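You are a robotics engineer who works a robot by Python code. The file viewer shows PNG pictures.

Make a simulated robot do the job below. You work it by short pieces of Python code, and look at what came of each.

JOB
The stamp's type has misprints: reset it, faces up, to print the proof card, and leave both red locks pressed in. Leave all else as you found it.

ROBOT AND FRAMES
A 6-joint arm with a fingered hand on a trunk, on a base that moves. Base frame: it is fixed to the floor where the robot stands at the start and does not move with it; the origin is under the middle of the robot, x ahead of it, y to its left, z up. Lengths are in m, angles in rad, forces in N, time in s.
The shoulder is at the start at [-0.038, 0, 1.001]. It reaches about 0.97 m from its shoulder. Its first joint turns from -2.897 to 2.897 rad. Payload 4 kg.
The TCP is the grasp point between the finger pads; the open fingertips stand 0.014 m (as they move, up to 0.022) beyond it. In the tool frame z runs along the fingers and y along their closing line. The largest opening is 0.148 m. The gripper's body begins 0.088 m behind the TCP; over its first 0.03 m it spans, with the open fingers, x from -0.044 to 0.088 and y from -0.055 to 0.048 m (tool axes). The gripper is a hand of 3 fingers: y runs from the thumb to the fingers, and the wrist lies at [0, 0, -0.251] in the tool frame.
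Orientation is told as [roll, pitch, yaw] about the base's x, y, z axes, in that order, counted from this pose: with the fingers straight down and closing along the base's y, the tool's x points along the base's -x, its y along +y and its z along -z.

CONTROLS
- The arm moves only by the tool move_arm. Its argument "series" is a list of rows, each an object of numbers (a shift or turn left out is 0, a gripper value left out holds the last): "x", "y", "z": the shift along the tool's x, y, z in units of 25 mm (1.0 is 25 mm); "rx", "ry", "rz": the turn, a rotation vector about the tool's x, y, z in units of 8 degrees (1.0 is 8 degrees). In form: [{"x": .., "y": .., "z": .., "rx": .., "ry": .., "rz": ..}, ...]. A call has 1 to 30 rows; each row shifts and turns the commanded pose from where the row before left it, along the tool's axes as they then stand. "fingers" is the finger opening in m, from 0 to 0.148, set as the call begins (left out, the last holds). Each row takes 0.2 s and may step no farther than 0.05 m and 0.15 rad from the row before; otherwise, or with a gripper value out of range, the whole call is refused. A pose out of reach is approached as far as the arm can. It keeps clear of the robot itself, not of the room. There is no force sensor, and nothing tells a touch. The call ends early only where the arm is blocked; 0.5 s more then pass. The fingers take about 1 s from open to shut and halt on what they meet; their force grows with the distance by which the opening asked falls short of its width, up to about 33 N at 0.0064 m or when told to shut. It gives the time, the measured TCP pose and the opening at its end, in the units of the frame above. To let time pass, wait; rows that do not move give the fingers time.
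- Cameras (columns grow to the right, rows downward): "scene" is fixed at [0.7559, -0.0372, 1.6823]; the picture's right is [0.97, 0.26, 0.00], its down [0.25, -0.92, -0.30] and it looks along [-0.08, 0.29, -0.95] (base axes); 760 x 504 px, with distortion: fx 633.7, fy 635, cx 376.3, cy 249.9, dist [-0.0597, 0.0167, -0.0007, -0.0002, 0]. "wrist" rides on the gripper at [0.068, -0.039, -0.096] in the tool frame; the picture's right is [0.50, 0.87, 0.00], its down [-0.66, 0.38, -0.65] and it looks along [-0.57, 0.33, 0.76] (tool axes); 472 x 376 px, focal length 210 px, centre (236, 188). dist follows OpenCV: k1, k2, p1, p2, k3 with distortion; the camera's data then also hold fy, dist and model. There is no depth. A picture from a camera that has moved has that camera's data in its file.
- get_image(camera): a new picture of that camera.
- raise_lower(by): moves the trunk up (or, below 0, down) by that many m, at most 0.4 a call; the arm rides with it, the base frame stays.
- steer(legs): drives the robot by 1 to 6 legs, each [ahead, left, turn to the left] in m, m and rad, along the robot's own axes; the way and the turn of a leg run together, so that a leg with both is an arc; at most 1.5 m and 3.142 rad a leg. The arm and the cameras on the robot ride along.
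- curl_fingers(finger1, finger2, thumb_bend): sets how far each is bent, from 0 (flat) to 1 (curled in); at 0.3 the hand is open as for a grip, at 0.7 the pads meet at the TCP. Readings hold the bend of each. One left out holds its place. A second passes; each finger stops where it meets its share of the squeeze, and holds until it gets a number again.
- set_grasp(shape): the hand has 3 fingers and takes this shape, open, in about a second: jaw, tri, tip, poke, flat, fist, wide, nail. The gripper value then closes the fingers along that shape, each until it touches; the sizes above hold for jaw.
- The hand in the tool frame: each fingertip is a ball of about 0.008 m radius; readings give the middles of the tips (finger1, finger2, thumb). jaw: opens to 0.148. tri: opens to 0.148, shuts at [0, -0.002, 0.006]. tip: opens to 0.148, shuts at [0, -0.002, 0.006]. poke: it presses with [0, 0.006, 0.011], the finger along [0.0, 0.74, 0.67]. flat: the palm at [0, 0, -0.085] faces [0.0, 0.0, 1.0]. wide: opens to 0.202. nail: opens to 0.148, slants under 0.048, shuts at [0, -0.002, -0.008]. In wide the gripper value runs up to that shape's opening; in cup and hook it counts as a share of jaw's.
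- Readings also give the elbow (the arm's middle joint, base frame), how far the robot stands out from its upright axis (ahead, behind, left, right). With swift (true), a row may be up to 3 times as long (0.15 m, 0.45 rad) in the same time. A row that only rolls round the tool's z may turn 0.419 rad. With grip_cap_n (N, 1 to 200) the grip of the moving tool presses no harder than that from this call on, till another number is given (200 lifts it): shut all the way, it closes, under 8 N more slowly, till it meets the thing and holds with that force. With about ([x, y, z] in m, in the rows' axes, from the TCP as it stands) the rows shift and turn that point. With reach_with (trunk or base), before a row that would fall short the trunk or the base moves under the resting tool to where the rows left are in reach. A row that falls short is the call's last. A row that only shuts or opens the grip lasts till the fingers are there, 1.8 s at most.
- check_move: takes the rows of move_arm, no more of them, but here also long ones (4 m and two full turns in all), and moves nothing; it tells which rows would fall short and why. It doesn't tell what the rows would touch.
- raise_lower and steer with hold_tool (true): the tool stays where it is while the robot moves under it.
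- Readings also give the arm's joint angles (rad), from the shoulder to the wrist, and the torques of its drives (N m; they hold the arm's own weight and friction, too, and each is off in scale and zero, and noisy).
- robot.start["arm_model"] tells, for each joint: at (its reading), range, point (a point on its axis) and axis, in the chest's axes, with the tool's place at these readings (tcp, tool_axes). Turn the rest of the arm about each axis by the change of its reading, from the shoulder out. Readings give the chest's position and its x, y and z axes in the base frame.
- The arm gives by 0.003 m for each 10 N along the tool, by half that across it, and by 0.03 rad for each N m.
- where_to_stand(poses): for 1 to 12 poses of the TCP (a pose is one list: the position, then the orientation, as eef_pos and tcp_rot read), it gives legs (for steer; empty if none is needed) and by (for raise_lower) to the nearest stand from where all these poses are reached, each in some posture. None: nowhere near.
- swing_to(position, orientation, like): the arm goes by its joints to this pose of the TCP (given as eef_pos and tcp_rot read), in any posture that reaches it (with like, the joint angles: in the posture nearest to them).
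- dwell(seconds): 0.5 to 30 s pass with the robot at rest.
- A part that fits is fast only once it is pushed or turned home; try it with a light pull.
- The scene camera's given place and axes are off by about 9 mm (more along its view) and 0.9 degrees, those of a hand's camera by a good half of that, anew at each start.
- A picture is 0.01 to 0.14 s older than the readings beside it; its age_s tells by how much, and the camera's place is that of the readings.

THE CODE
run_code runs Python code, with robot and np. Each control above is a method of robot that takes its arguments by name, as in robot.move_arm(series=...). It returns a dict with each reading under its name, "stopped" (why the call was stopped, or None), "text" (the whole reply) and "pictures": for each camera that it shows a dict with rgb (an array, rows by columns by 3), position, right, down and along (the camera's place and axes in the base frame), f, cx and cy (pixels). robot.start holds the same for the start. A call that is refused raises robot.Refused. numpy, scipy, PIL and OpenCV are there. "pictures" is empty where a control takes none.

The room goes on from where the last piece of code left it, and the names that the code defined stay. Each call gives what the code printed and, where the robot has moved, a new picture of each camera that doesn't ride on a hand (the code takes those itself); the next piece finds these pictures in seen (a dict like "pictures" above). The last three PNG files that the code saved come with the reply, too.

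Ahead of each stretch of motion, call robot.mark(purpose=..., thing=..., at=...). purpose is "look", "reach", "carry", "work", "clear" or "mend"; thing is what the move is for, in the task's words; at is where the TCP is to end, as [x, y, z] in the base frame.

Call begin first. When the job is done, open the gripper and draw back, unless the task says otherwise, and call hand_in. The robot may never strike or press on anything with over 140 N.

Request:
begin()

```text
The code runs in /workdir/runs/start0.
time_s: 0.0
eef_pos: [0.4133, 0.1254, 1.0251]
tcp_rot: [-0.001, 0.0, 0.0]
gripper_width: 0.1484
shape: jaw
bend: [0.3, 0.3, 0.3]
fingertips: [[0.0708, 0.0413, 0.0062], [-0.0705, 0.0416, 0.0051], [0.0001, -0.0825, 0.0062]]
joint angles: [-0.314, 0.059, 0.0, 1.662, -0.065, 1.234, -1.243]
joint torques: [1.17, -9.62, 0.15, -6.46, -0.04, -0.19, 0.16]
elbow: [0.0881, 0.0185, 1.353]
trunk travel left (down, up): [-0.15, 0.167]
robot x, y, heading: [-0.0007, -0.0008, 0.002]
stands out: [0.495, 0.316, 0.341, 0.26]
chest position: [-0.0674, 0.0001, 1.0071]
chest axes: [[0.9806, 0.0, -0.196], [0.0, 1.0, 0.0], [0.196, 0.0, 0.9806]]
at 0 s; pictures: scene
```

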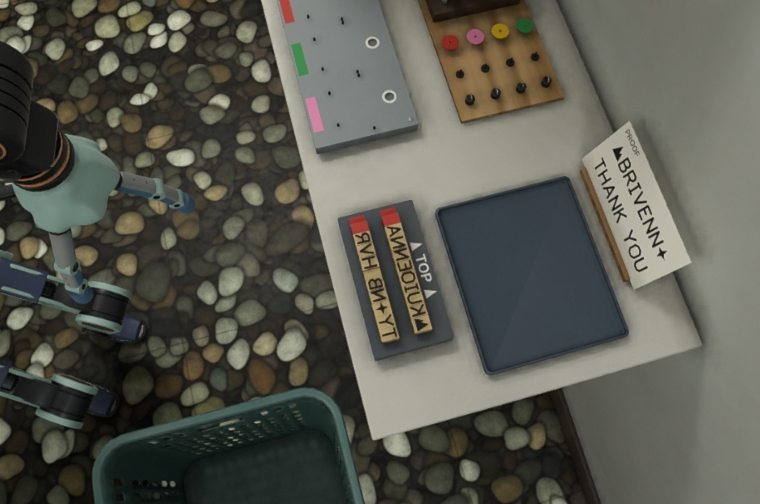

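```python
from PIL import Image
import cv2, json
st=robot.start
for k,v in st.items():
    if k not in('pictures',): print(k, v)
p=st['pictures']['scene']
print({k:v for k,v in p.items() if k!='rgb'})
im=Image.fromarray(p['rgb'])
im.crop((320,170,480,380)).resize((960,1260),Image.LANCZOS).save('a.png')
im.crop((560,110,710,300)).resize((900,1140),Image.LANCZOS).save('b.png')
w=robot.get_image(camera='wrist')
print({k:v for k,v in w['pictures']['wrist'].items() if k!='rgb'})
Image.fromarray(w['pictures']['wrist']['rgb']).resize((944,752),Image.LANCZOS).save('c.png')
```

```text
stopped None
text time_s: 0.0
eef_pos: [0.4133, 0.1254, 1.0251]
tcp_rot: [-0.001, 0.0, 0.0]
gripper_width: 0.1484
shape: jaw
bend: [0.3, 0.3, 0.3]
fingertips: [[0.0708, 0.0413, 0.0062], [-0.0705, 0.0416, 0.0051], [0.0001, -0.0825, 0.0062]]
joint angles: [-0.314, 0.059, 0.0, 1.662, -0.065, 1.234, -1.243]
joint torques: [1.17, -9.62, 0.15, -6.46, -0.04, -0.19, 0.16]
elbow: [0.0881, 0.0185, 1.353]
trunk travel left (down, up): [-0.15, 0.167]
robot x, y, heading: [-0.0007, -0.0008, 0.002]
stands out: [0.495, 0.316, 0.341, 0.26]
chest position: [-0.0674, 0.0001, 1.0071]
chest axes: [[0.9806, 0.0, -0.196], [0.0, 1.0, 0.0], [0.196, 0.0, 0.9806]]
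time_s 0.0
eef_pos [0.4133, 0.1254, 1.0251]
tcp_rot [-0.001, 0.0, 0.0]
gripper_width 0.1484
shape jaw
bend [0.3, 0.3, 0.3]
fingertips [[0.0708, 0.0413, 0.0062], [-0.0705, 0.0416, 0.0051], [0.0001, -0.0825, 0.0062]]
joint angles [-0.314, 0.059, 0.0, 1.662, -0.065, 1.234, -1.243]
joint torques [1.17, -9.62, 0.15, -6.46, -0.04, -0.19, 0.16]
elbow [0.0881, 0.0185, 1.353]
trunk travel left (down, up) [-0.15, 0.167]
robot x, y, heading [-0.0007, -0.0008, 0.002]
stands out [0.495, 0.316, 0.341, 0.26]
chest position [-0.0674, 0.0001, 1.0071]
chest axes [[0.9806, 0.0, -0.196], [0.0, 1.0, 0.0], [0.196, 0.0, 0.9806]]
arm_model {'at': [-0.31346, 0.05934, 0.0, 1.66086, -0.06423, 1.23412, -1.2418], 'range': [[-2.86234, 2.86234], [-1.46608, 2.05949], [0.0, 0.0], [0.03491, 2.56563], [-2.86234, 2.86234], [-2.00713, 2.00713], [-3.00197, 3.00197]], 'point': [[0.03, 0.0, -0.1675], [0.03, 0.0, 0.0], [0.0363, 0.0021, 0.1121], [0.0872, 0.0185, 0.3715], [0.1966, 0.054, 0.3926], [0.4177, 0.1257, 0.3577], [0.4314, 0.1257, 0.289]], 'axis': [[0.0, 0.0, -1.0], [-0.3084, 0.9513, 0.0], [0.0, 0.0, 0.0], [-0.3084, 0.9513, 0.0], [0.9407, 0.305, -0.1487], [-0.3168, 0.9464, -0.0634], [0.1961, -0.0001, -0.9806]], 'slides': [False, False, False, False, False, False, False], 'tcp': [0.4669, 0.1257, 0.1119], 'tool_axes': [[-0.9806, 0.0, -0.1961], [0.0, 1.0, -0.0001], [0.1961, -0.0001, -0.9806]]}
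{'position': array([ 0.7559, -0.0372,  1.6823]), 'right': array([0.9657, 0.2598, 0.    ]), 'down': array([ 0.248 , -0.9219, -0.2975]), 'along': array([-0.0773,  0.2873, -0.9547]), 'f': 633.7, 'cx': 376.3, 'cy': 249.9, 'fy': 635.0, 'dist': array([-0.0597,  0.0167, -0.0007, -0.0002,  0.    ]), 'model': 'radial', 'age_s': 0.065}
{'position': array([0.3447, 0.088 , 1.1218]), 'right': array([-5.002e-01,  8.659e-01,  1.000e-04]), 'down': array([0.656 , 0.3789, 0.6529]), 'along': array([ 0.5653,  0.3267, -0.7575]), 'f': 210.2, 'cx': 236.0, 'cy': 188.0, 'age_s': 0.03}
at 0 s; pictures: a.png, b.png, c.png
```

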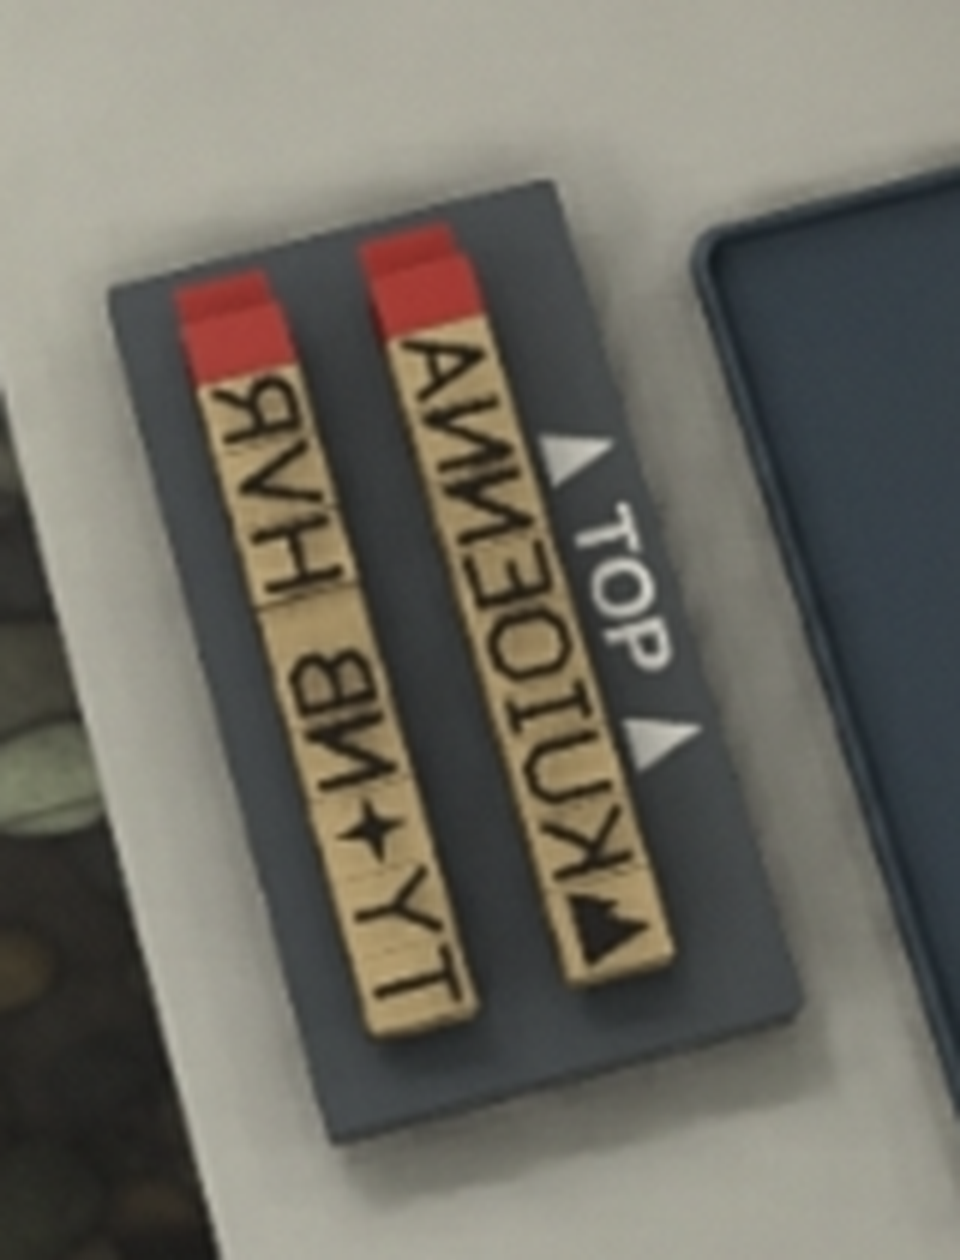

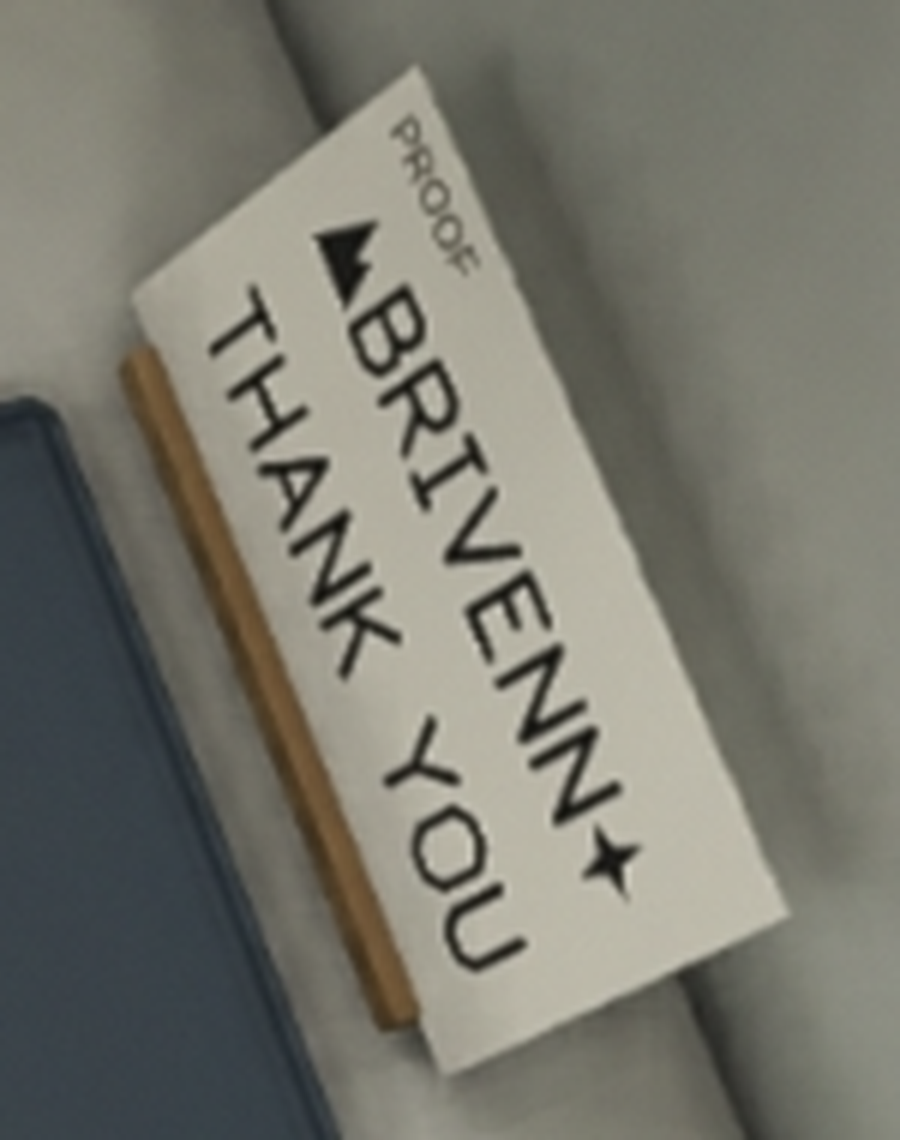

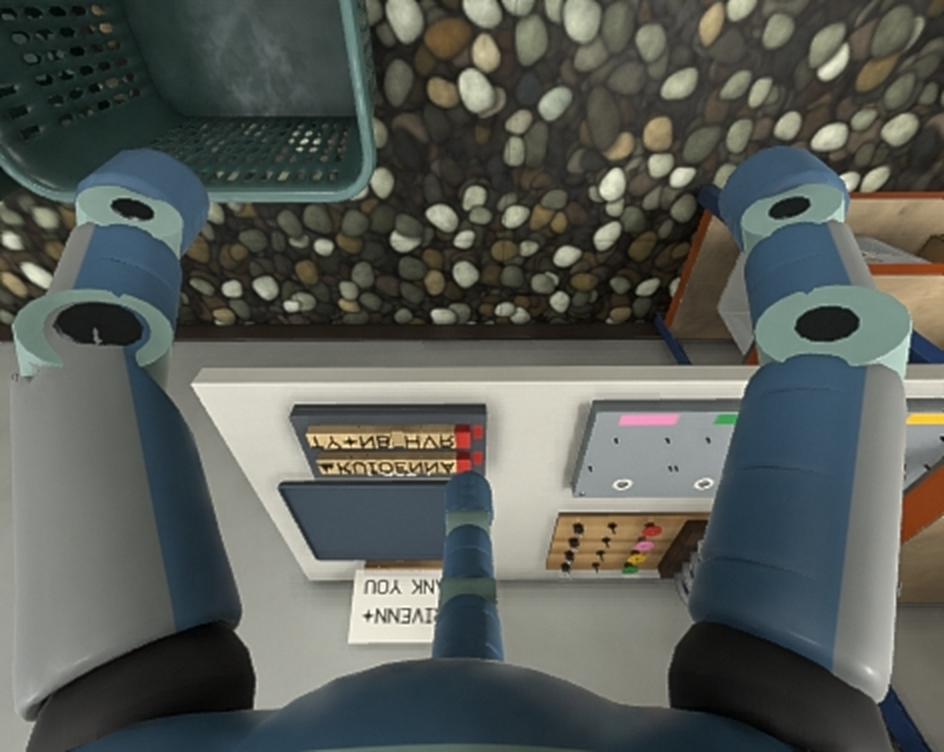

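```python
def grab(cam,n=1):
    ims=[];
    for i in range(n):
        p=robot.get_image(camera=cam)['pictures'][cam]; ims.append(p['rgb'].astype(np.float32))
    q=dict(p); q['rgb']=np.mean(ims,0); return q
def ray(p,u,v):
    fy=p.get('fy',p['f'])
    if 'dist' in p:
        K=np.array([[p['f'],0,p['cx']],[0,fy,p['cy']],[0,0,1]])
        x,y=cv2.undistortPoints(np.array([[[u,v]]],float),K,np.array(p['dist']))[0,0]
    else: x,y=(u-p['cx'])/p['f'],(v-p['cy'])/fy
    d=x*np.array(p['right'])+y*np.array(p['down'])+np.array(p['along'])
    return np.array(p['position']),d/np.linalg.norm(d)
def onz(p,u,v,z):
    o,d=ray(p,u,v); return o+d*(z-o[2])/d[2]
def proj(p,X):
    X=np.atleast_2d(X)-np.array(p['position'])
    z=X@np.array(p['along']); x=X@np.array(p['right'])/z; y=X@np.array(p['down'])/z
    if 'dist' in p:
        k1,k2,p1,p2,k3=p['dist']; r2=x*x+y*y; c=1+k1*r2+k2*r2**2+k3*r2**3
        x,y=x*c+2*p1*x*y+p2*(r2+2*x*x), y*c+p1*(r2+2*y*y)+2*p2*x*y
    return np.stack([x*p['f']+p['cx'],y*p.get('fy',p['f'])+p['cy']],-1)
def tri(obs):
    A=np.zeros((3,3));b=np.zeros(3)
    for p,u,v in obs:
        o,d=ray(p,u,v); M=np.eye(3)-np.outer(d,d); A+=M; b+=M@o
    X=np.linalg.solve(A,b)
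    return X,[np.round(proj(p,X)[0]-[u,v],1) for p,u,v in obs]
def save(a,n): Image.fromarray(np.clip(a,0,255).astype(np.uint8)).save(n)
def crop(p,box,s,n,grid=True):
    a=p['rgb'][box[1]:box[3],box[0]:box[2]].astype(np.float32)
    a=cv2.resize(a,None,fx=s,fy=s,interpolation=cv2.INTER_CUBIC)
    a=np.clip(a,0,255).astype(np.uint8).copy()
    if grid:
        g=10 if s>=5 else 20
        for u in range((box[0]//g+1)*g,box[2],g):
            x=int((u-box[0]+.5)*s); cv2.line(a,(x,0),(x,8),(255,255,0),1); cv2.putText(a,str(u),(x-12,20),0,0.4,(255,255,0),1)
        for v in range((box[1]//g+1)*g,box[3],g):
            y=int((v-box[1]+.5)*s); cv2.line(a,(0,y),(8,y),(255,255,0),1); cv2.putText(a,str(v),(10,y+4),0,0.4,(255,255,0),1)
    save(a,n)
S0=grab('scene',16); W0=grab('wrist',16)
crop(S0,(325,185,465,370),7,'a.png')
crop(W0,(130,180,260,260),9,'b.png')
```

```text
at 0 s; pictures: a.png, b.png
```

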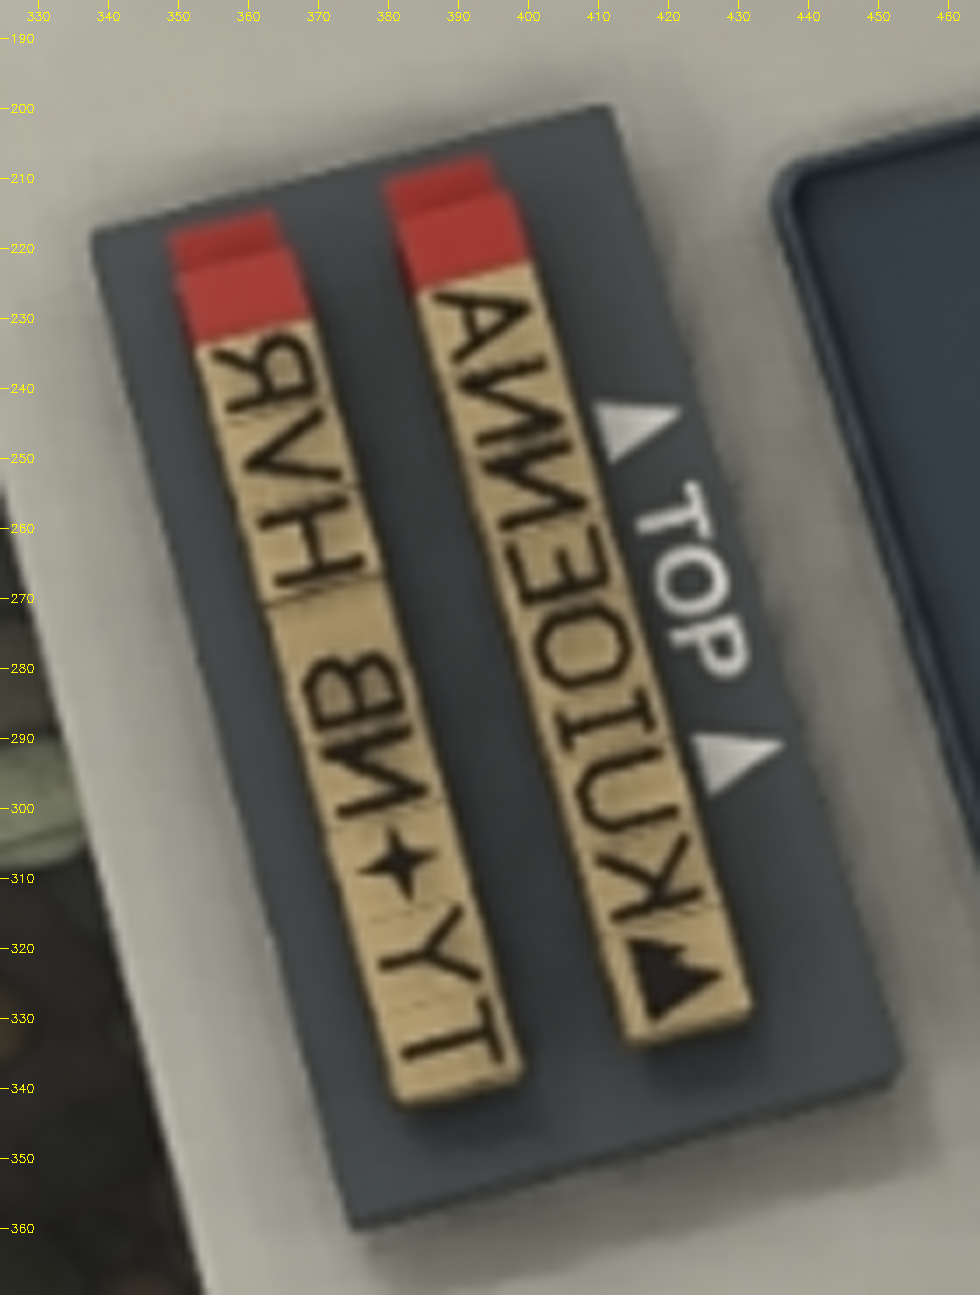

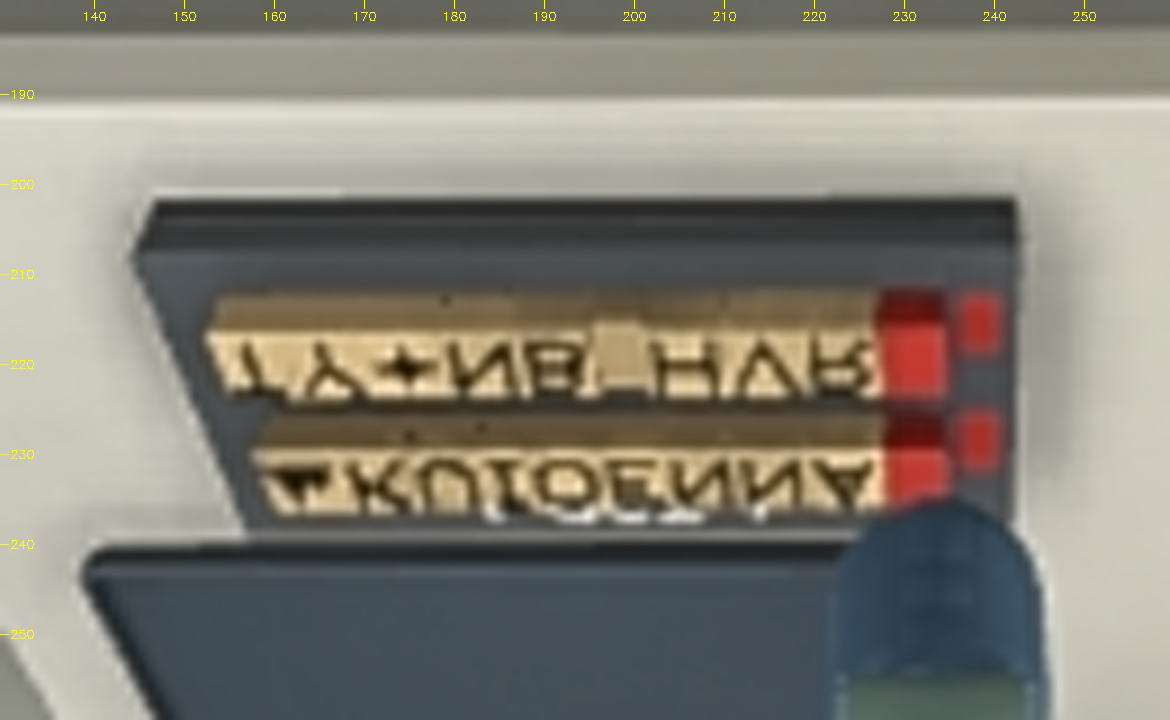

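```python
def sc(x,y): return 325+x/7-.5,185+y/7-.5
def wc(x,y): return 130+x/9-.5,180+y/9-.5
pairs={'base near-left(lock side)':((90,235),(1018,245)),
'base near-right':((352,1232),(132,256)),
'row2 T near corner':((393,1105),(206,333)),
'row2 T far corner':((524,1075),(228,400)),
'row1 M near':((625,1045),(252,452)),
'row1 M far':((753,1015),(277,515)),
'row2 lock/R near':((195,345),(881,328)),
'row2 lock/R far':((315,320),(885,398)),
'row1 lock/A near':((415,290),(885,452)),
'lock2 near end':((178,275),(945,326)),
'lock2 far end':((291,245),(947,396)),
'patch2 near end':((168,235),(998,293)),
'patch2 far end':((273,210),(998,352)),
'patch1 near end':((384,182),(998,412)),
'patch1 far end':((490,155),(998,470)),
'star':((398,862),(403,368)),
}
for k,(a,b) in pairs.items():
    X,e=tri([(S0,*sc(*a)),(W0,*wc(*b))]); print(k,np.round(X,4),e)
print(tri([(S0,373,439),(W0,96,191)]))
```

```text
base near-left(lock side) [0.6169 0.2598 0.8085] [array([ 0. , -1.2]), array([-0.7, -0.3])]
base near-right [0.7249 0.0765 0.8083] [array([ 1.2, -3.1]), array([-1.9, -1. ])]
row2 T near corner [0.7264 0.0996 0.8218] [array([ 0.8, -2.4]), array([-1.5, -0.8])]
row2 T far corner [0.7495 0.1116 0.8209] [array([ 0.7, -2.1]), array([-1.2, -0.6])]
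row1 M near [0.7671 0.1226 0.8206] [array([ 0.6, -2.2]), array([-1.2, -0.6])]
row1 M far [0.7899 0.1354 0.8204] [array([ 0.7, -2.5]), array([-1.4, -0.7])]
row2 lock/R near [0.6462 0.2388 0.8209] [array([ 0.1, -1.6]), array([-0.9, -0.5])]
row2 lock/R far [0.6684 0.2512 0.8207] [array([ 0.1, -2.1]), array([-1.2, -0.6])]
row1 lock/A near [0.6867 0.2619 0.821 ] [array([ 0.1, -1.5]), array([-0.9, -0.4])]
lock2 near end [0.6387 0.2523 0.8204] [array([ 0.1, -1.3]), array([-0.8, -0.4])]
lock2 far end [0.6595 0.2645 0.8214] [array([ 0.1, -1.5]), array([-0.8, -0.4])]
patch2 near end [0.6328 0.2638 0.8093] [array([ 0. , -1.2]), array([-0.7, -0.3])]
patch2 far end [0.6524 0.2753 0.8082] [array([ 0. , -1.2]), array([-0.7, -0.3])]
patch1 near end [0.6732 0.2878 0.8075] [array([ 0. , -1.2]), array([-0.7, -0.3])]
patch1 far end [0.6932 0.2994 0.8081] [array([ 0. , -1.4]), array([-0.7, -0.4])]
star [0.7147 0.1452 0.8224] [array([ 0.4, -1.7]), array([-1. , -0.5])]
(array([ 0.75000064, -0.02514031,  0.78688037]), [array([ 1.4, -2.5]), array([-1.8, -1. ])])
at 0 s; pictures: none, as the robot has not moved
```

```python
th0=np.radians(30)
eA=np.array([np.cos(th0),np.sin(th0),0]); eB=np.array([-np.sin(th0),np.cos(th0),0]); eZ=np.array([0,0,1.])
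def ab(X): X=np.array(X); return np.array([X@eA,X@eB,X[2]])
def W(a,b,z): return a*eA+b*eB+z*eZ
def rect(p,a0,a1,b0,b1,z,res=0.00025):
    aa=np.arange(a1,a0,-res); bb=np.arange(b1,b0,-res)
    A,B=np.meshgrid(aa,bb,indexing='ij')
    X=A[...,None]*eA+B[...,None]*eB+z*eZ
    uv=proj(p,X.reshape(-1,3)).reshape(*A.shape,2).astype(np.float32)
    return cv2.remap(p['rgb'].astype(np.float32),uv[...,0],uv[...,1],cv2.INTER_CUBIC)
r=rect(S0,0.645,0.775,-0.315,-0.07,0.821,0.0002); save(r,'a.png')
save(rect(S0,0.3,1.1,-0.65,0.25,0.79,0.001),'b.png')
for n,(u,v) in dict(basket1=(335,395),basket2=(100,450),basket3=(362,500)).items(): print(n,[np.round(onz(S0,u,v,z),3) for z in(0.25,0.4)])
print('basket tri',tri([(S0,330,392),(W0,182,95)]))
for n,(u,v) in dict(foot1=(145,330),foot2=(115,405)).items(): print(n,onz(S0,u,v,0.03))
for n,(u,v) in dict(knee1=(127,308),knee2=(92,405)).items(): print(n,onz(S0,u,v,0.2),onz(S0,u,v,0.4))
for n,(u,v) in dict(t1=(436,208),t2=(570,177),t3=(629,335),t4=(487,375)).items(): print(n,ab(onz(S0,u,v,0.797)))
print(tri([(S0,487,374),(W0,139.5,242)]))
poses=[[*W(a,b,z),0,0,yaw] for a,b,z in[(0.68,-0.11,0.82),(0.72,-0.27,0.82),(0.84,-0.11,0.81),(0.84,-0.27,0.9)] for yaw in (np.radians(90),)]
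print(robot.where_to_stand(poses=poses))
```

```text
basket1 [array([0.639, 0.045, 0.25 ]), array([0.651, 0.037, 0.4  ])]
basket2 [array([ 0.175, -0.206,  0.25 ]), array([ 0.236, -0.188,  0.4  ])]
basket3 [array([ 0.755, -0.151,  0.25 ]), array([ 0.755, -0.139,  0.4  ])]
basket tri (array([0.63675103, 0.04192279, 0.36440812]), [array([ 0. , -0.1]), array([-0., -0.])])
foot1 [0.08794484 0.0863792  0.03      ]
foot2 [ 0.08206252 -0.11694864  0.03      ]
knee1 [0.09510781 0.11200433 0.2       ] [0.18426549 0.09187287 0.4       ]
knee2 [ 0.0993638  -0.12338698  0.2       ] [ 0.18794725 -0.11175816  0.4       ]
t1 [ 0.81028958 -0.10336245  0.797     ]
t2 [ 1.02303696 -0.107522    0.797     ]
t3 [ 1.02109189 -0.35814848  0.797     ]
t4 [ 0.80856095 -0.35807832  0.797     ]
(array([0.8797636 , 0.09942076, 0.79357038]), [array([ 0.7, -2.3]), array([-1.2, -0.6])])
{'stopped': None, 'text': 'legs: [[0.375, 0.375, 0.0]]\nby: 0.0', 'legs': [[0.375, 0.375, 0.0]], 'by': 0.0, 'pictures': {}}
at 0 s; pictures: scene, a.png, b.png
```

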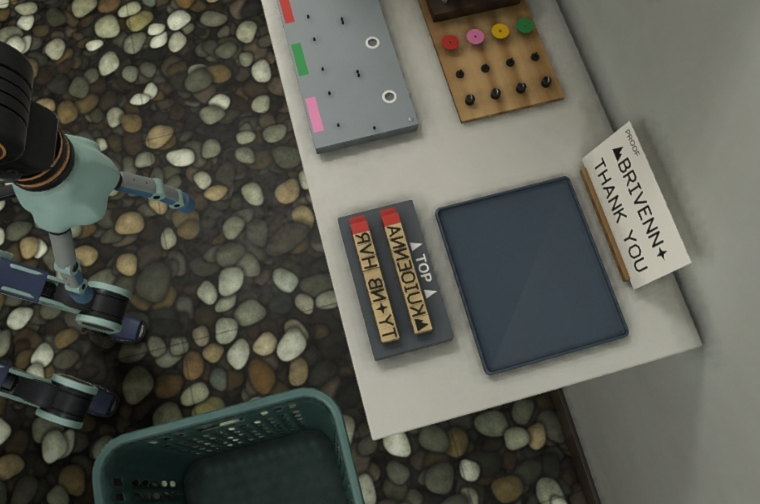

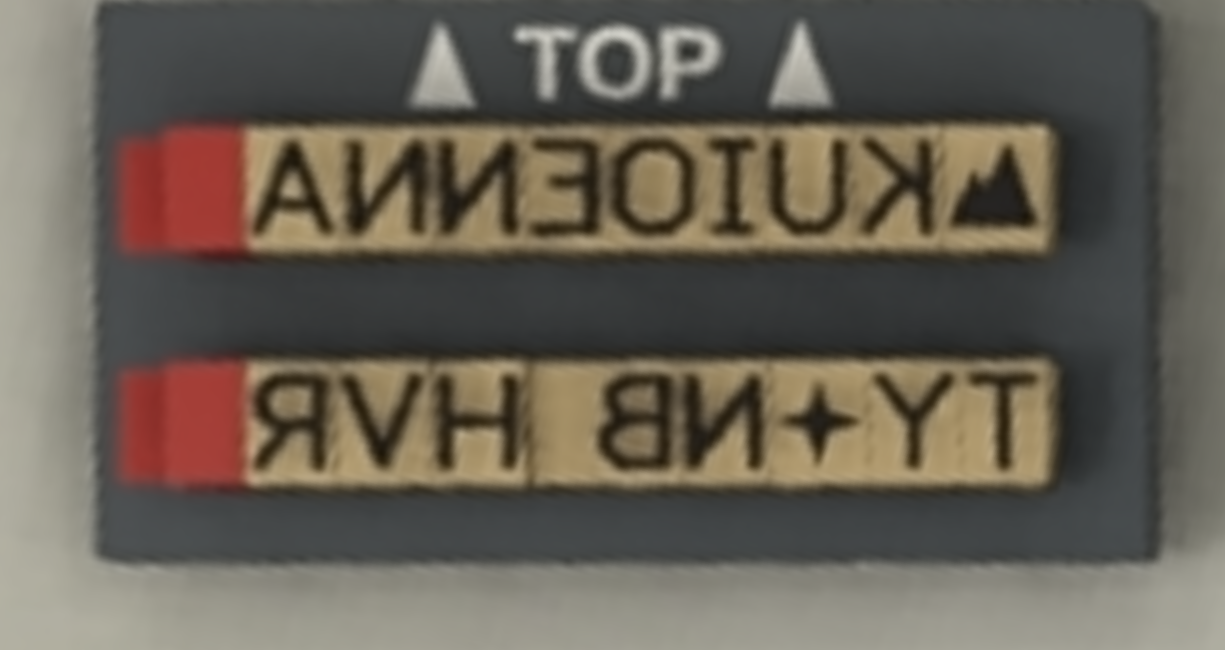

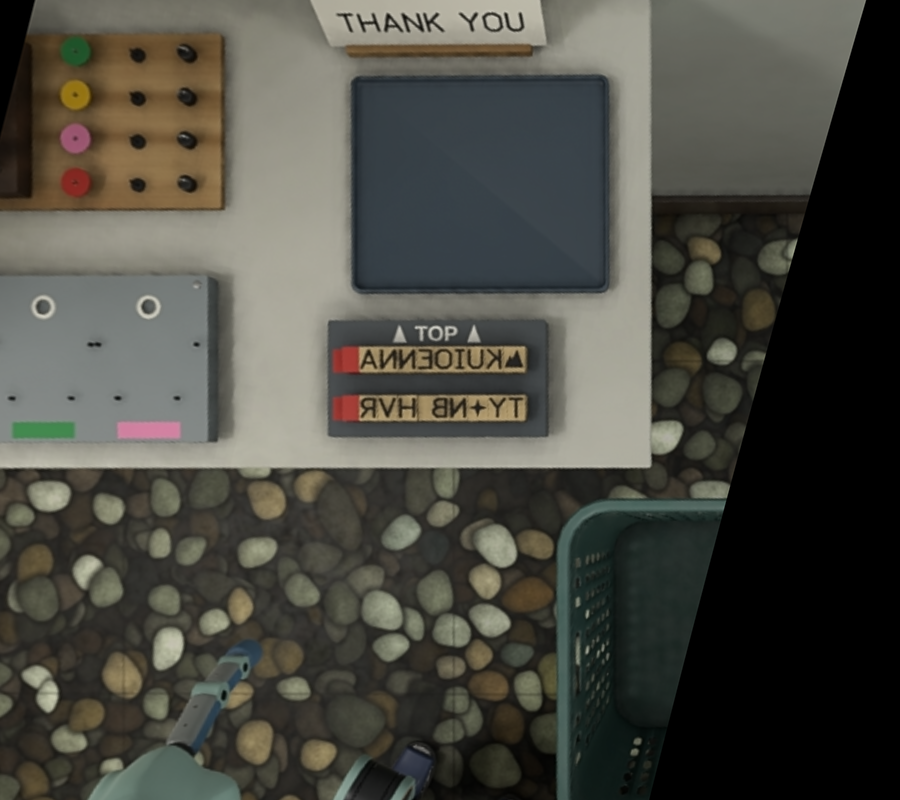

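```python
from scipy.spatial.transform import Rotation as Rot
from scipy.optimize import least_squares
R0=np.diag([-1.,1,-1])
def Rof(rpy): return Rot.from_euler('xyz',rpy).as_matrix()@R0
def rpyof(R): return Rot.from_matrix(R@R0.T).as_euler('xyz')
am=robot.start['arm_model']
def fk(q):
    p=np.array(am['tcp']); R=np.array(am['tool_axes']).T
    for i in range(6,-1,-1):
        ax=np.array(am['axis'][i])
        if np.linalg.norm(ax)<.5: continue
        Ri=Rot.from_rotvec(ax/np.linalg.norm(ax)*(q[i]-am['at'][i])).as_matrix(); c=np.array(am['point'][i])
        p=c+Ri@(p-c); R=Ri@R
    return p,R
Cp=np.array(robot.start['chest position']); CR=np.array(robot.start['chest axes']).T
def ik(X,R,base,q0=None):
    Rb=Rot.from_euler('z',base[2]).as_matrix(); cp=Rb@Cp+[base[0],base[1],0]; cR=Rb@CR
    Xc=cR.T@(X-cp); Rc=cR.T@R
    def f(x):
        p,Rr=fk(np.insert(x,2,0)); return np.r_[p-Xc,0.2*Rot.from_matrix(Rr@Rc.T).as_rotvec()]
    s=least_squares(f,np.array([0,0.3,1.6,0,1.2,0.]))
    return np.round(s.x,2),round(np.linalg.norm(s.fun),4)
for (a,b,h) in [(0.30,0.02,30),(0.33,0.02,30),(0.33,0.02,10)]:
    B=W(a,b,0); print(a,b,h,B)
    for t in [(0.68,-0.11,0.82),(0.68,-0.27,0.82),(0.72,-0.27,0.87),(0.845,-0.14,0.81),(0.845,-0.26,0.87)]:
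        print('  ',t,ik(W(*t),Rof([0,0,-np.pi/2]),(B[0],B[1],np.radians(h))))
poses=[[*W(a,b,z),0,0,-np.pi/2] for a,b,z in[(0.68,-0.11,0.82),(0.72,-0.27,0.82),(0.84,-0.11,0.81),(0.84,-0.27,0.9)]]
print(robot.where_to_stand(poses=poses)['text'])
save(cv2.resize(S0['rgb'][0:504,0:260],None,fx=2.5,fy=2.5,interpolation=cv2.INTER_CUBIC)*1.4,'a.png')
```

```text
0.3 0.02 30 [0.24980762 0.16732051 0.        ]
   (0.68, -0.11, 0.82) (array([0.32, 0.26, 2.04, 0.1 , 0.66, 0.13]), np.float64(0.0))
   (0.68, -0.27, 0.82) (array([ 0.63,  0.43,  1.78,  0.17,  0.78, -0.22]), np.float64(0.0))
   (0.72, -0.27, 0.87) (array([ 0.6 ,  0.42,  1.61,  0.14,  0.95, -0.14]), np.float64(0.0))
   (0.845, -0.14, 0.81) (array([0.28, 0.63, 1.36, 0.07, 0.96, 0.21]), np.float64(0.0))
   (0.845, -0.26, 0.87) (array([0.47, 0.7 , 1.07, 0.1 , 1.2 , 0.02]), np.float64(0.0))
0.33 0.02 30 [0.27578838 0.18232051 0.        ]
   (0.68, -0.11, 0.82) (array([0.34, 0.21, 2.13, 0.11, 0.61, 0.1 ]), np.float64(0.0))
   (0.68, -0.27, 0.82) (array([ 0.67,  0.38,  1.87,  0.18,  0.74, -0.27]), np.float64(0.0))
   (0.72, -0.27, 0.87) (array([ 0.63,  0.37,  1.71,  0.15,  0.91, -0.19]), np.float64(0.0))
   (0.845, -0.14, 0.81) (array([0.29, 0.56, 1.5 , 0.07, 0.89, 0.19]), np.float64(0.0))
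   (0.845, -0.26, 0.87) (array([ 0.49,  0.61,  1.24,  0.1 ,  1.12, -0.01]), np.float64(0.0))
0.33 0.02 10 [0.27578838 0.18232051 0.        ]
   (0.68, -0.11, 0.82) (array([0.01, 0.2 , 2.13, 0.  , 0.61, 0.17]), np.float64(0.0))
   (0.68, -0.27, 0.82) (array([ 0.33,  0.37,  1.85,  0.09,  0.74, -0.22]), np.float64(0.0))
   (0.72, -0.27, 0.87) (array([ 0.29,  0.35,  1.69,  0.07,  0.91, -0.15]), np.float64(0.0))
   (0.845, -0.14, 0.81) (array([-0.05,  0.56,  1.49, -0.01,  0.89,  0.23]), np.float64(0.0))
   (0.845, -0.26, 0.87) (array([0.15, 0.61, 1.21, 0.03, 1.13, 0.02]), np.float64(0.0))
legs: [[0.375, 0.225, 0.0]]
by: 0.0
at 0 s; pictures: scene, a.png
```

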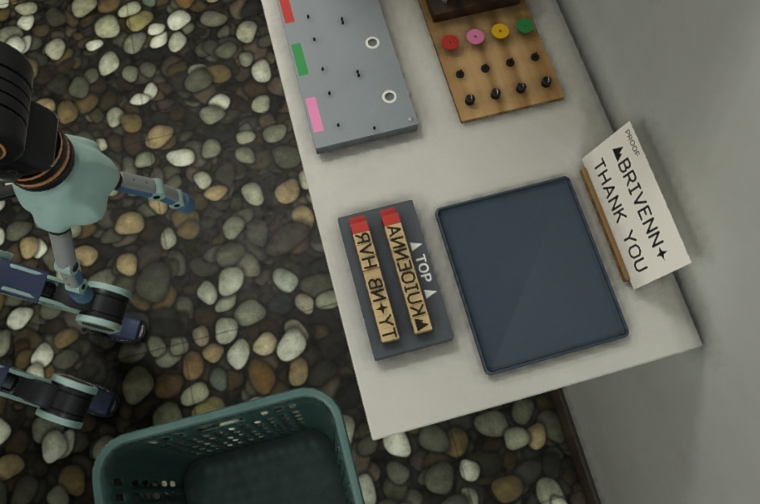

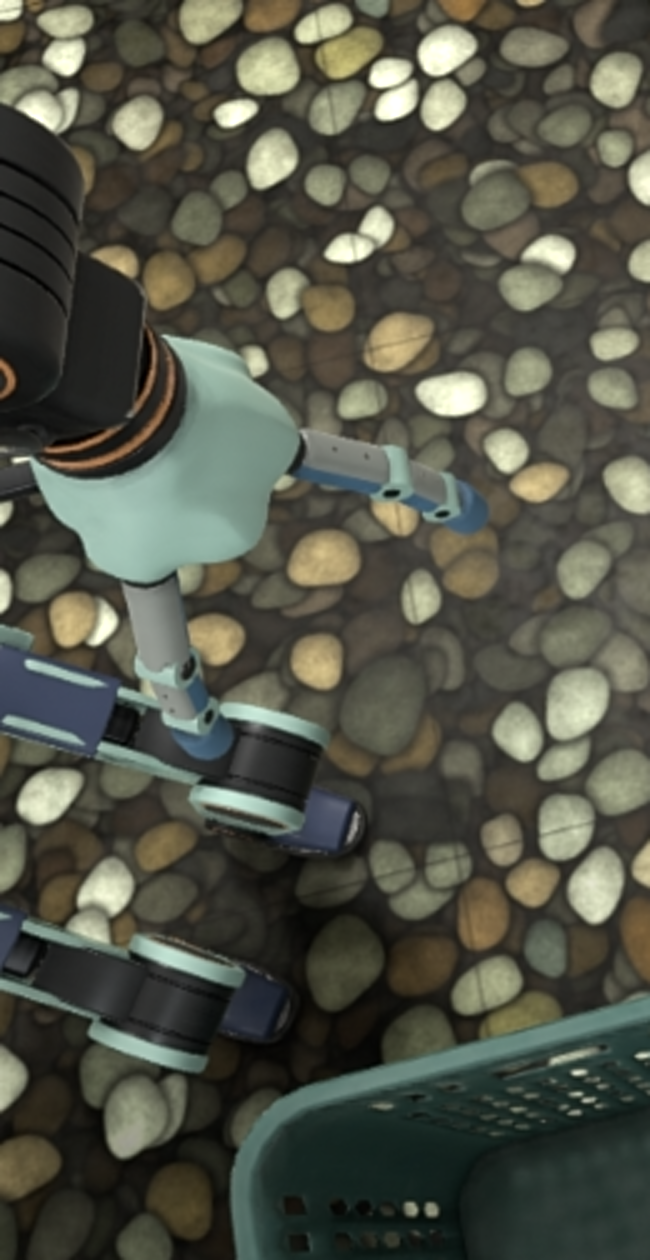

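```python
robot.mark(purpose='reach',thing='red lock of the lower row',at=[0.624,0.423,1.025])
r=robot.steer(legs=[[0.28,0.16,0.26]])
print(r['text'])
W1=grab('wrist',8); W1['r']=r; W0['r']=robot.start
save(cv2.resize(W1['rgb'],None,fx=2,fy=2,interpolation=cv2.INTER_CUBIC),'a.png')
```

```text
time_s: 2.4
eef_pos: [0.616, 0.4226, 1.0236]
tcp_rot: [0.0, -0.002, 0.267]
gripper_width: 0.1484
shape: jaw
bend: [0.3, 0.3, 0.3]
fingertips: [[0.0708, 0.0413, 0.0062], [-0.0705, 0.0416, 0.0051], [0.0001, -0.0825, 0.0062]]
joint angles: [-0.314, 0.059, 0.0, 1.662, -0.065, 1.234, -1.241]
joint torques: [1.3, -9.55, 0.13, -6.58, -0.02, -0.14, 0.14]
elbow: [0.3335, 0.2357, 1.3523]
trunk travel left (down, up): [-0.15, 0.167]
robot x, y, heading: [0.2516, 0.1922, 0.266]
stands out: [0.496, 0.316, 0.341, 0.26]
chest position: [0.1866, 0.1747, 1.0068]
chest axes: [[0.9459, 0.2584, -0.1963], [-0.2636, 0.9646, -0.0001], [0.1894, 0.0519, 0.9805]]
at 2 s; pictures: scene, a.png
```

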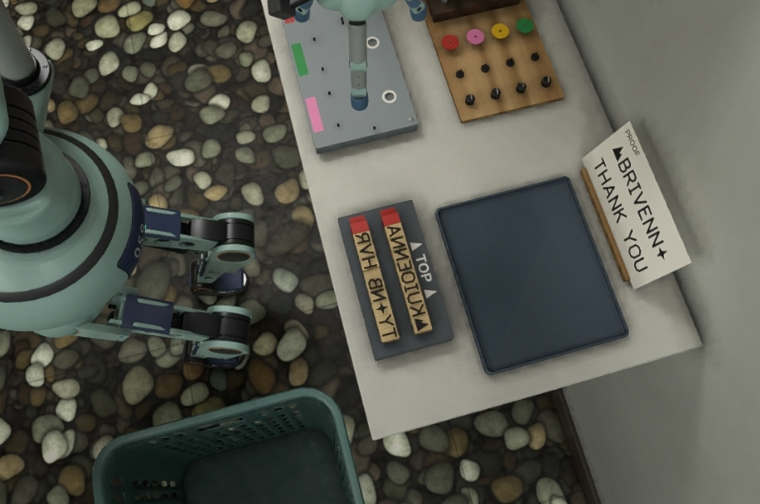

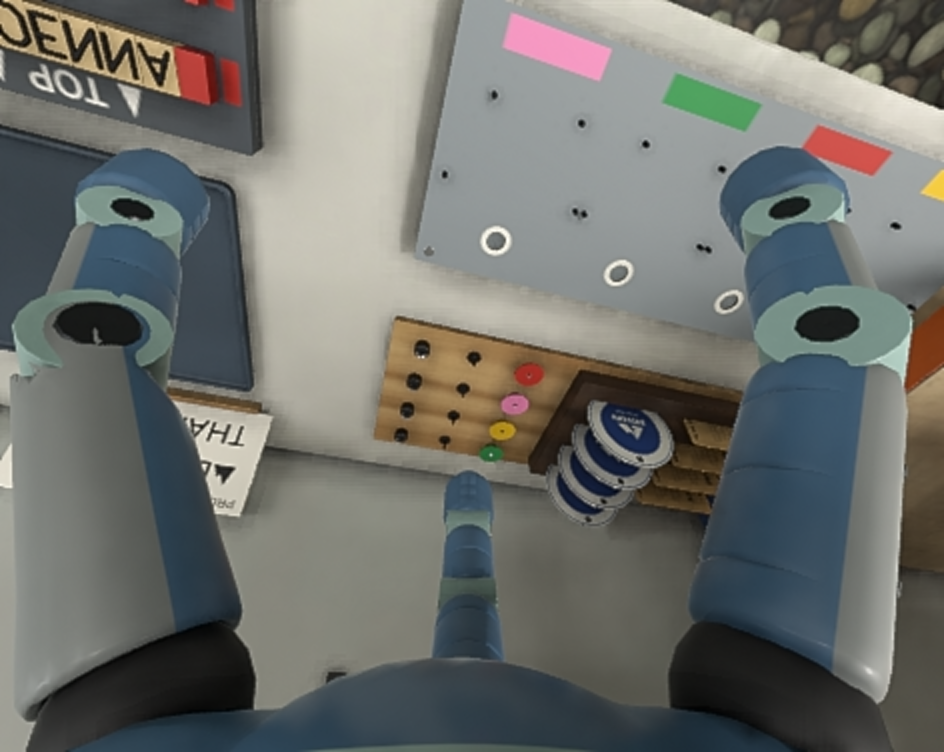

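```python
from scipy.spatial.transform import Slerp
class G: pass
g=G(); g.r=r; g.p=np.array(r['eef_pos']); g.R=Rof(r['tcp_rot']); g.log=[]
def rows_for(wps,p,R):
    # wps: list of (pos,R,step)
    rows=[]
    for wp in wps:
        X,Rn=np.array(wp[0],float),wp[1]; step=wp[2] if len(wp)>2 else 0.035
        if Rn is None: Rn=R
        rv=Rot.from_matrix(R.T@Rn).as_rotvec()
        n=max(1,int(np.ceil(np.linalg.norm(X-p)/step-1e-6)),int(np.ceil(np.linalg.norm(rv)/0.14)))
        d=(X-p)/n; dR=Rot.from_rotvec(rv/n).as_matrix()
        for i in range(n):
            t=R.T@d/0.025; w=rv/n/np.radians(8)
            rows.append(dict(x=float(t[0]),y=float(t[1]),z=float(t[2]),rx=float(w[0]),ry=float(w[1]),rz=float(w[2])))
            p=p+d; R=R@dR
    return rows,p,R
def go(wps,quiet=False,**kw):
    rows,p,R=rows_for(wps,g.p,g.R)
    r=robot.move_arm(series=rows,**kw)
    g.p,g.R,g.r=p,R,r
    e=np.array(r['eef_pos'])-p; er=Rot.from_matrix(Rof(r['tcp_rot'])@R.T).as_rotvec()
    g.log.append((p.copy(),R.copy(),{k:v for k,v in r.items() if k!='pictures'}))
    if not quiet or r['stopped']: print('t',r['time_s'],'rows',len(rows),'abz',np.round(ab(r['eef_pos']),4),'err mm',np.round(ab(e)*1000,1),'rot',np.round(ab(er),4),'stopped',r['stopped'])
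    return r
def snap(n=6):
    q=grab('wrist',n); q['r']={k:v for k,v in g.r.items() if k!='pictures'}; q['cp']=g.p.copy(); q['cR']=g.R.copy(); return q
def show(q,n='a.png',s=2): save(cv2.resize(q['rgb'],None,fx=s,fy=s,interpolation=cv2.INTER_CUBIC),n)
Rw=Rof([0,0,-np.pi/2])
robot.mark(purpose='reach',thing='red lock of the lower row',at=list(W(0.683,-0.122,0.875)))
r=go([(W(0.705,-0.075,0.945),Rof([0,0,np.radians(-60)]))])
print(r['text']); print(list(r['pictures']))
W2=snap(8); show(W2)
```

```text
t 4.8 rows 10 abz [ 0.7044 -0.076   0.9449] err mm [-0.6 -1.  -0.1] rot [-0.      0.004   0.0022] stopped None
time_s: 4.8
eef_pos: [0.648, 0.2864, 0.9449]
tcp_rot: [-0.004, 0.0, -1.045]
gripper_width: 0.1484
shape: jaw
bend: [0.3, 0.3, 0.3]
fingertips: [[0.0708, 0.0413, 0.0062], [-0.0705, 0.0416, 0.0051], [0.0001, -0.0825, 0.0062]]
joint angles: [0.031, 0.068, 0.0, 1.878, 0.005, 1.002, -0.291]
joint torques: [1.57, -9.57, 0.21, -6.32, 0.02, -0.1, 0.12]
elbow: [0.3466, 0.2156, 1.3504]
joints allow a turn about the tool's z of: [3.316, -2.618]
trunk travel left (down, up): [-0.15, 0.167]
robot x, y, heading: [0.2519, 0.1925, 0.266]
stands out: [0.477, 0.316, 0.341, 0.26]
chest position: [0.1868, 0.1746, 1.0067]
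chest axes: [[0.9459, 0.2587, -0.196], [-0.2638, 0.9646, 0.0002], [0.1891, 0.0515, 0.9806]]
[]
at 5 s; pictures: scene, a.png
```

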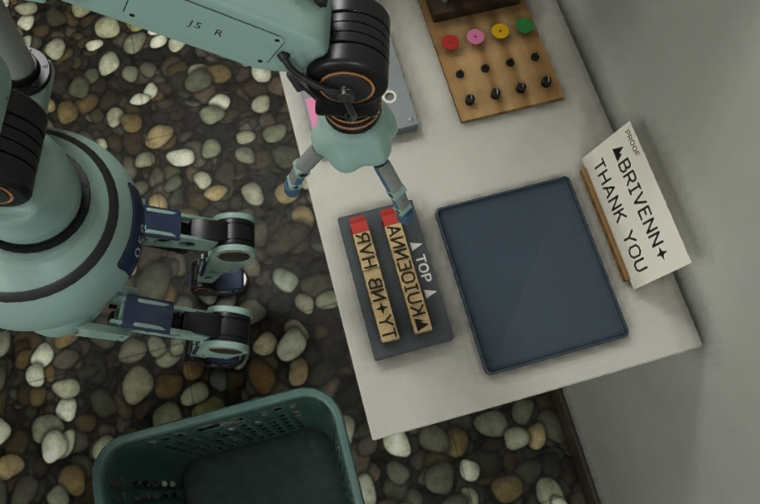

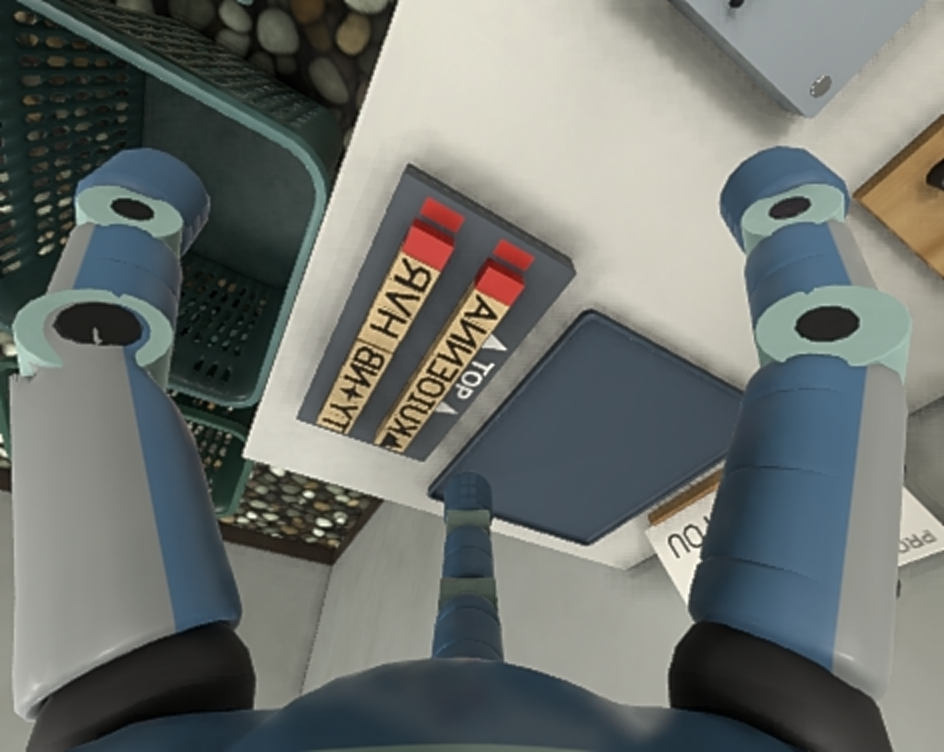

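```python
r=go([(W(0.683,-0.122,0.872),Rw,0.02)],fingers=0.06)
print(r['text'])
W3=snap(8); show(W3,'a.png',2.5); crop(W2,(140,70,300,240),6,'b.png')
```

```text
t 6.2 rows 5 abz [ 0.6827 -0.1203  0.8728] err mm [-0.3  1.7  0.8] rot [-0.0004  0.0072 -0.0042] stopped None
time_s: 6.2
eef_pos: [0.6514, 0.2372, 0.8728]
tcp_rot: [-0.006, -0.004, -1.575]
gripper_width: 0.0738
shape: jaw
bend: [0.52, 0.52, 0.47]
fingertips: [[0.0346, 0.0204, 0.006], [-0.0353, 0.0198, 0.006], [-0.0008, -0.0499, 0.0064]]
joint angles: [0.155, 0.164, 0.0, 1.983, 0.038, 0.805, 0.093]
joint torques: [1.92, -10.56, 0.18, -5.48, -0.07, -0.28, 0.17]
elbow: [0.382, 0.2139, 1.3375]
joints allow a turn about the tool's z of: [2.793, -2.967]
trunk travel left (down, up): [-0.15, 0.167]
robot x, y, heading: [0.2519, 0.1925, 0.266]
stands out: [0.458, 0.316, 0.341, 0.26]
chest position: [0.1867, 0.1748, 1.0067]
chest axes: [[0.9459, 0.2586, -0.1961], [-0.2638, 0.9646, 0.0], [0.1891, 0.0517, 0.9806]]
at 6 s; pictures: scene, a.png, b.png
```

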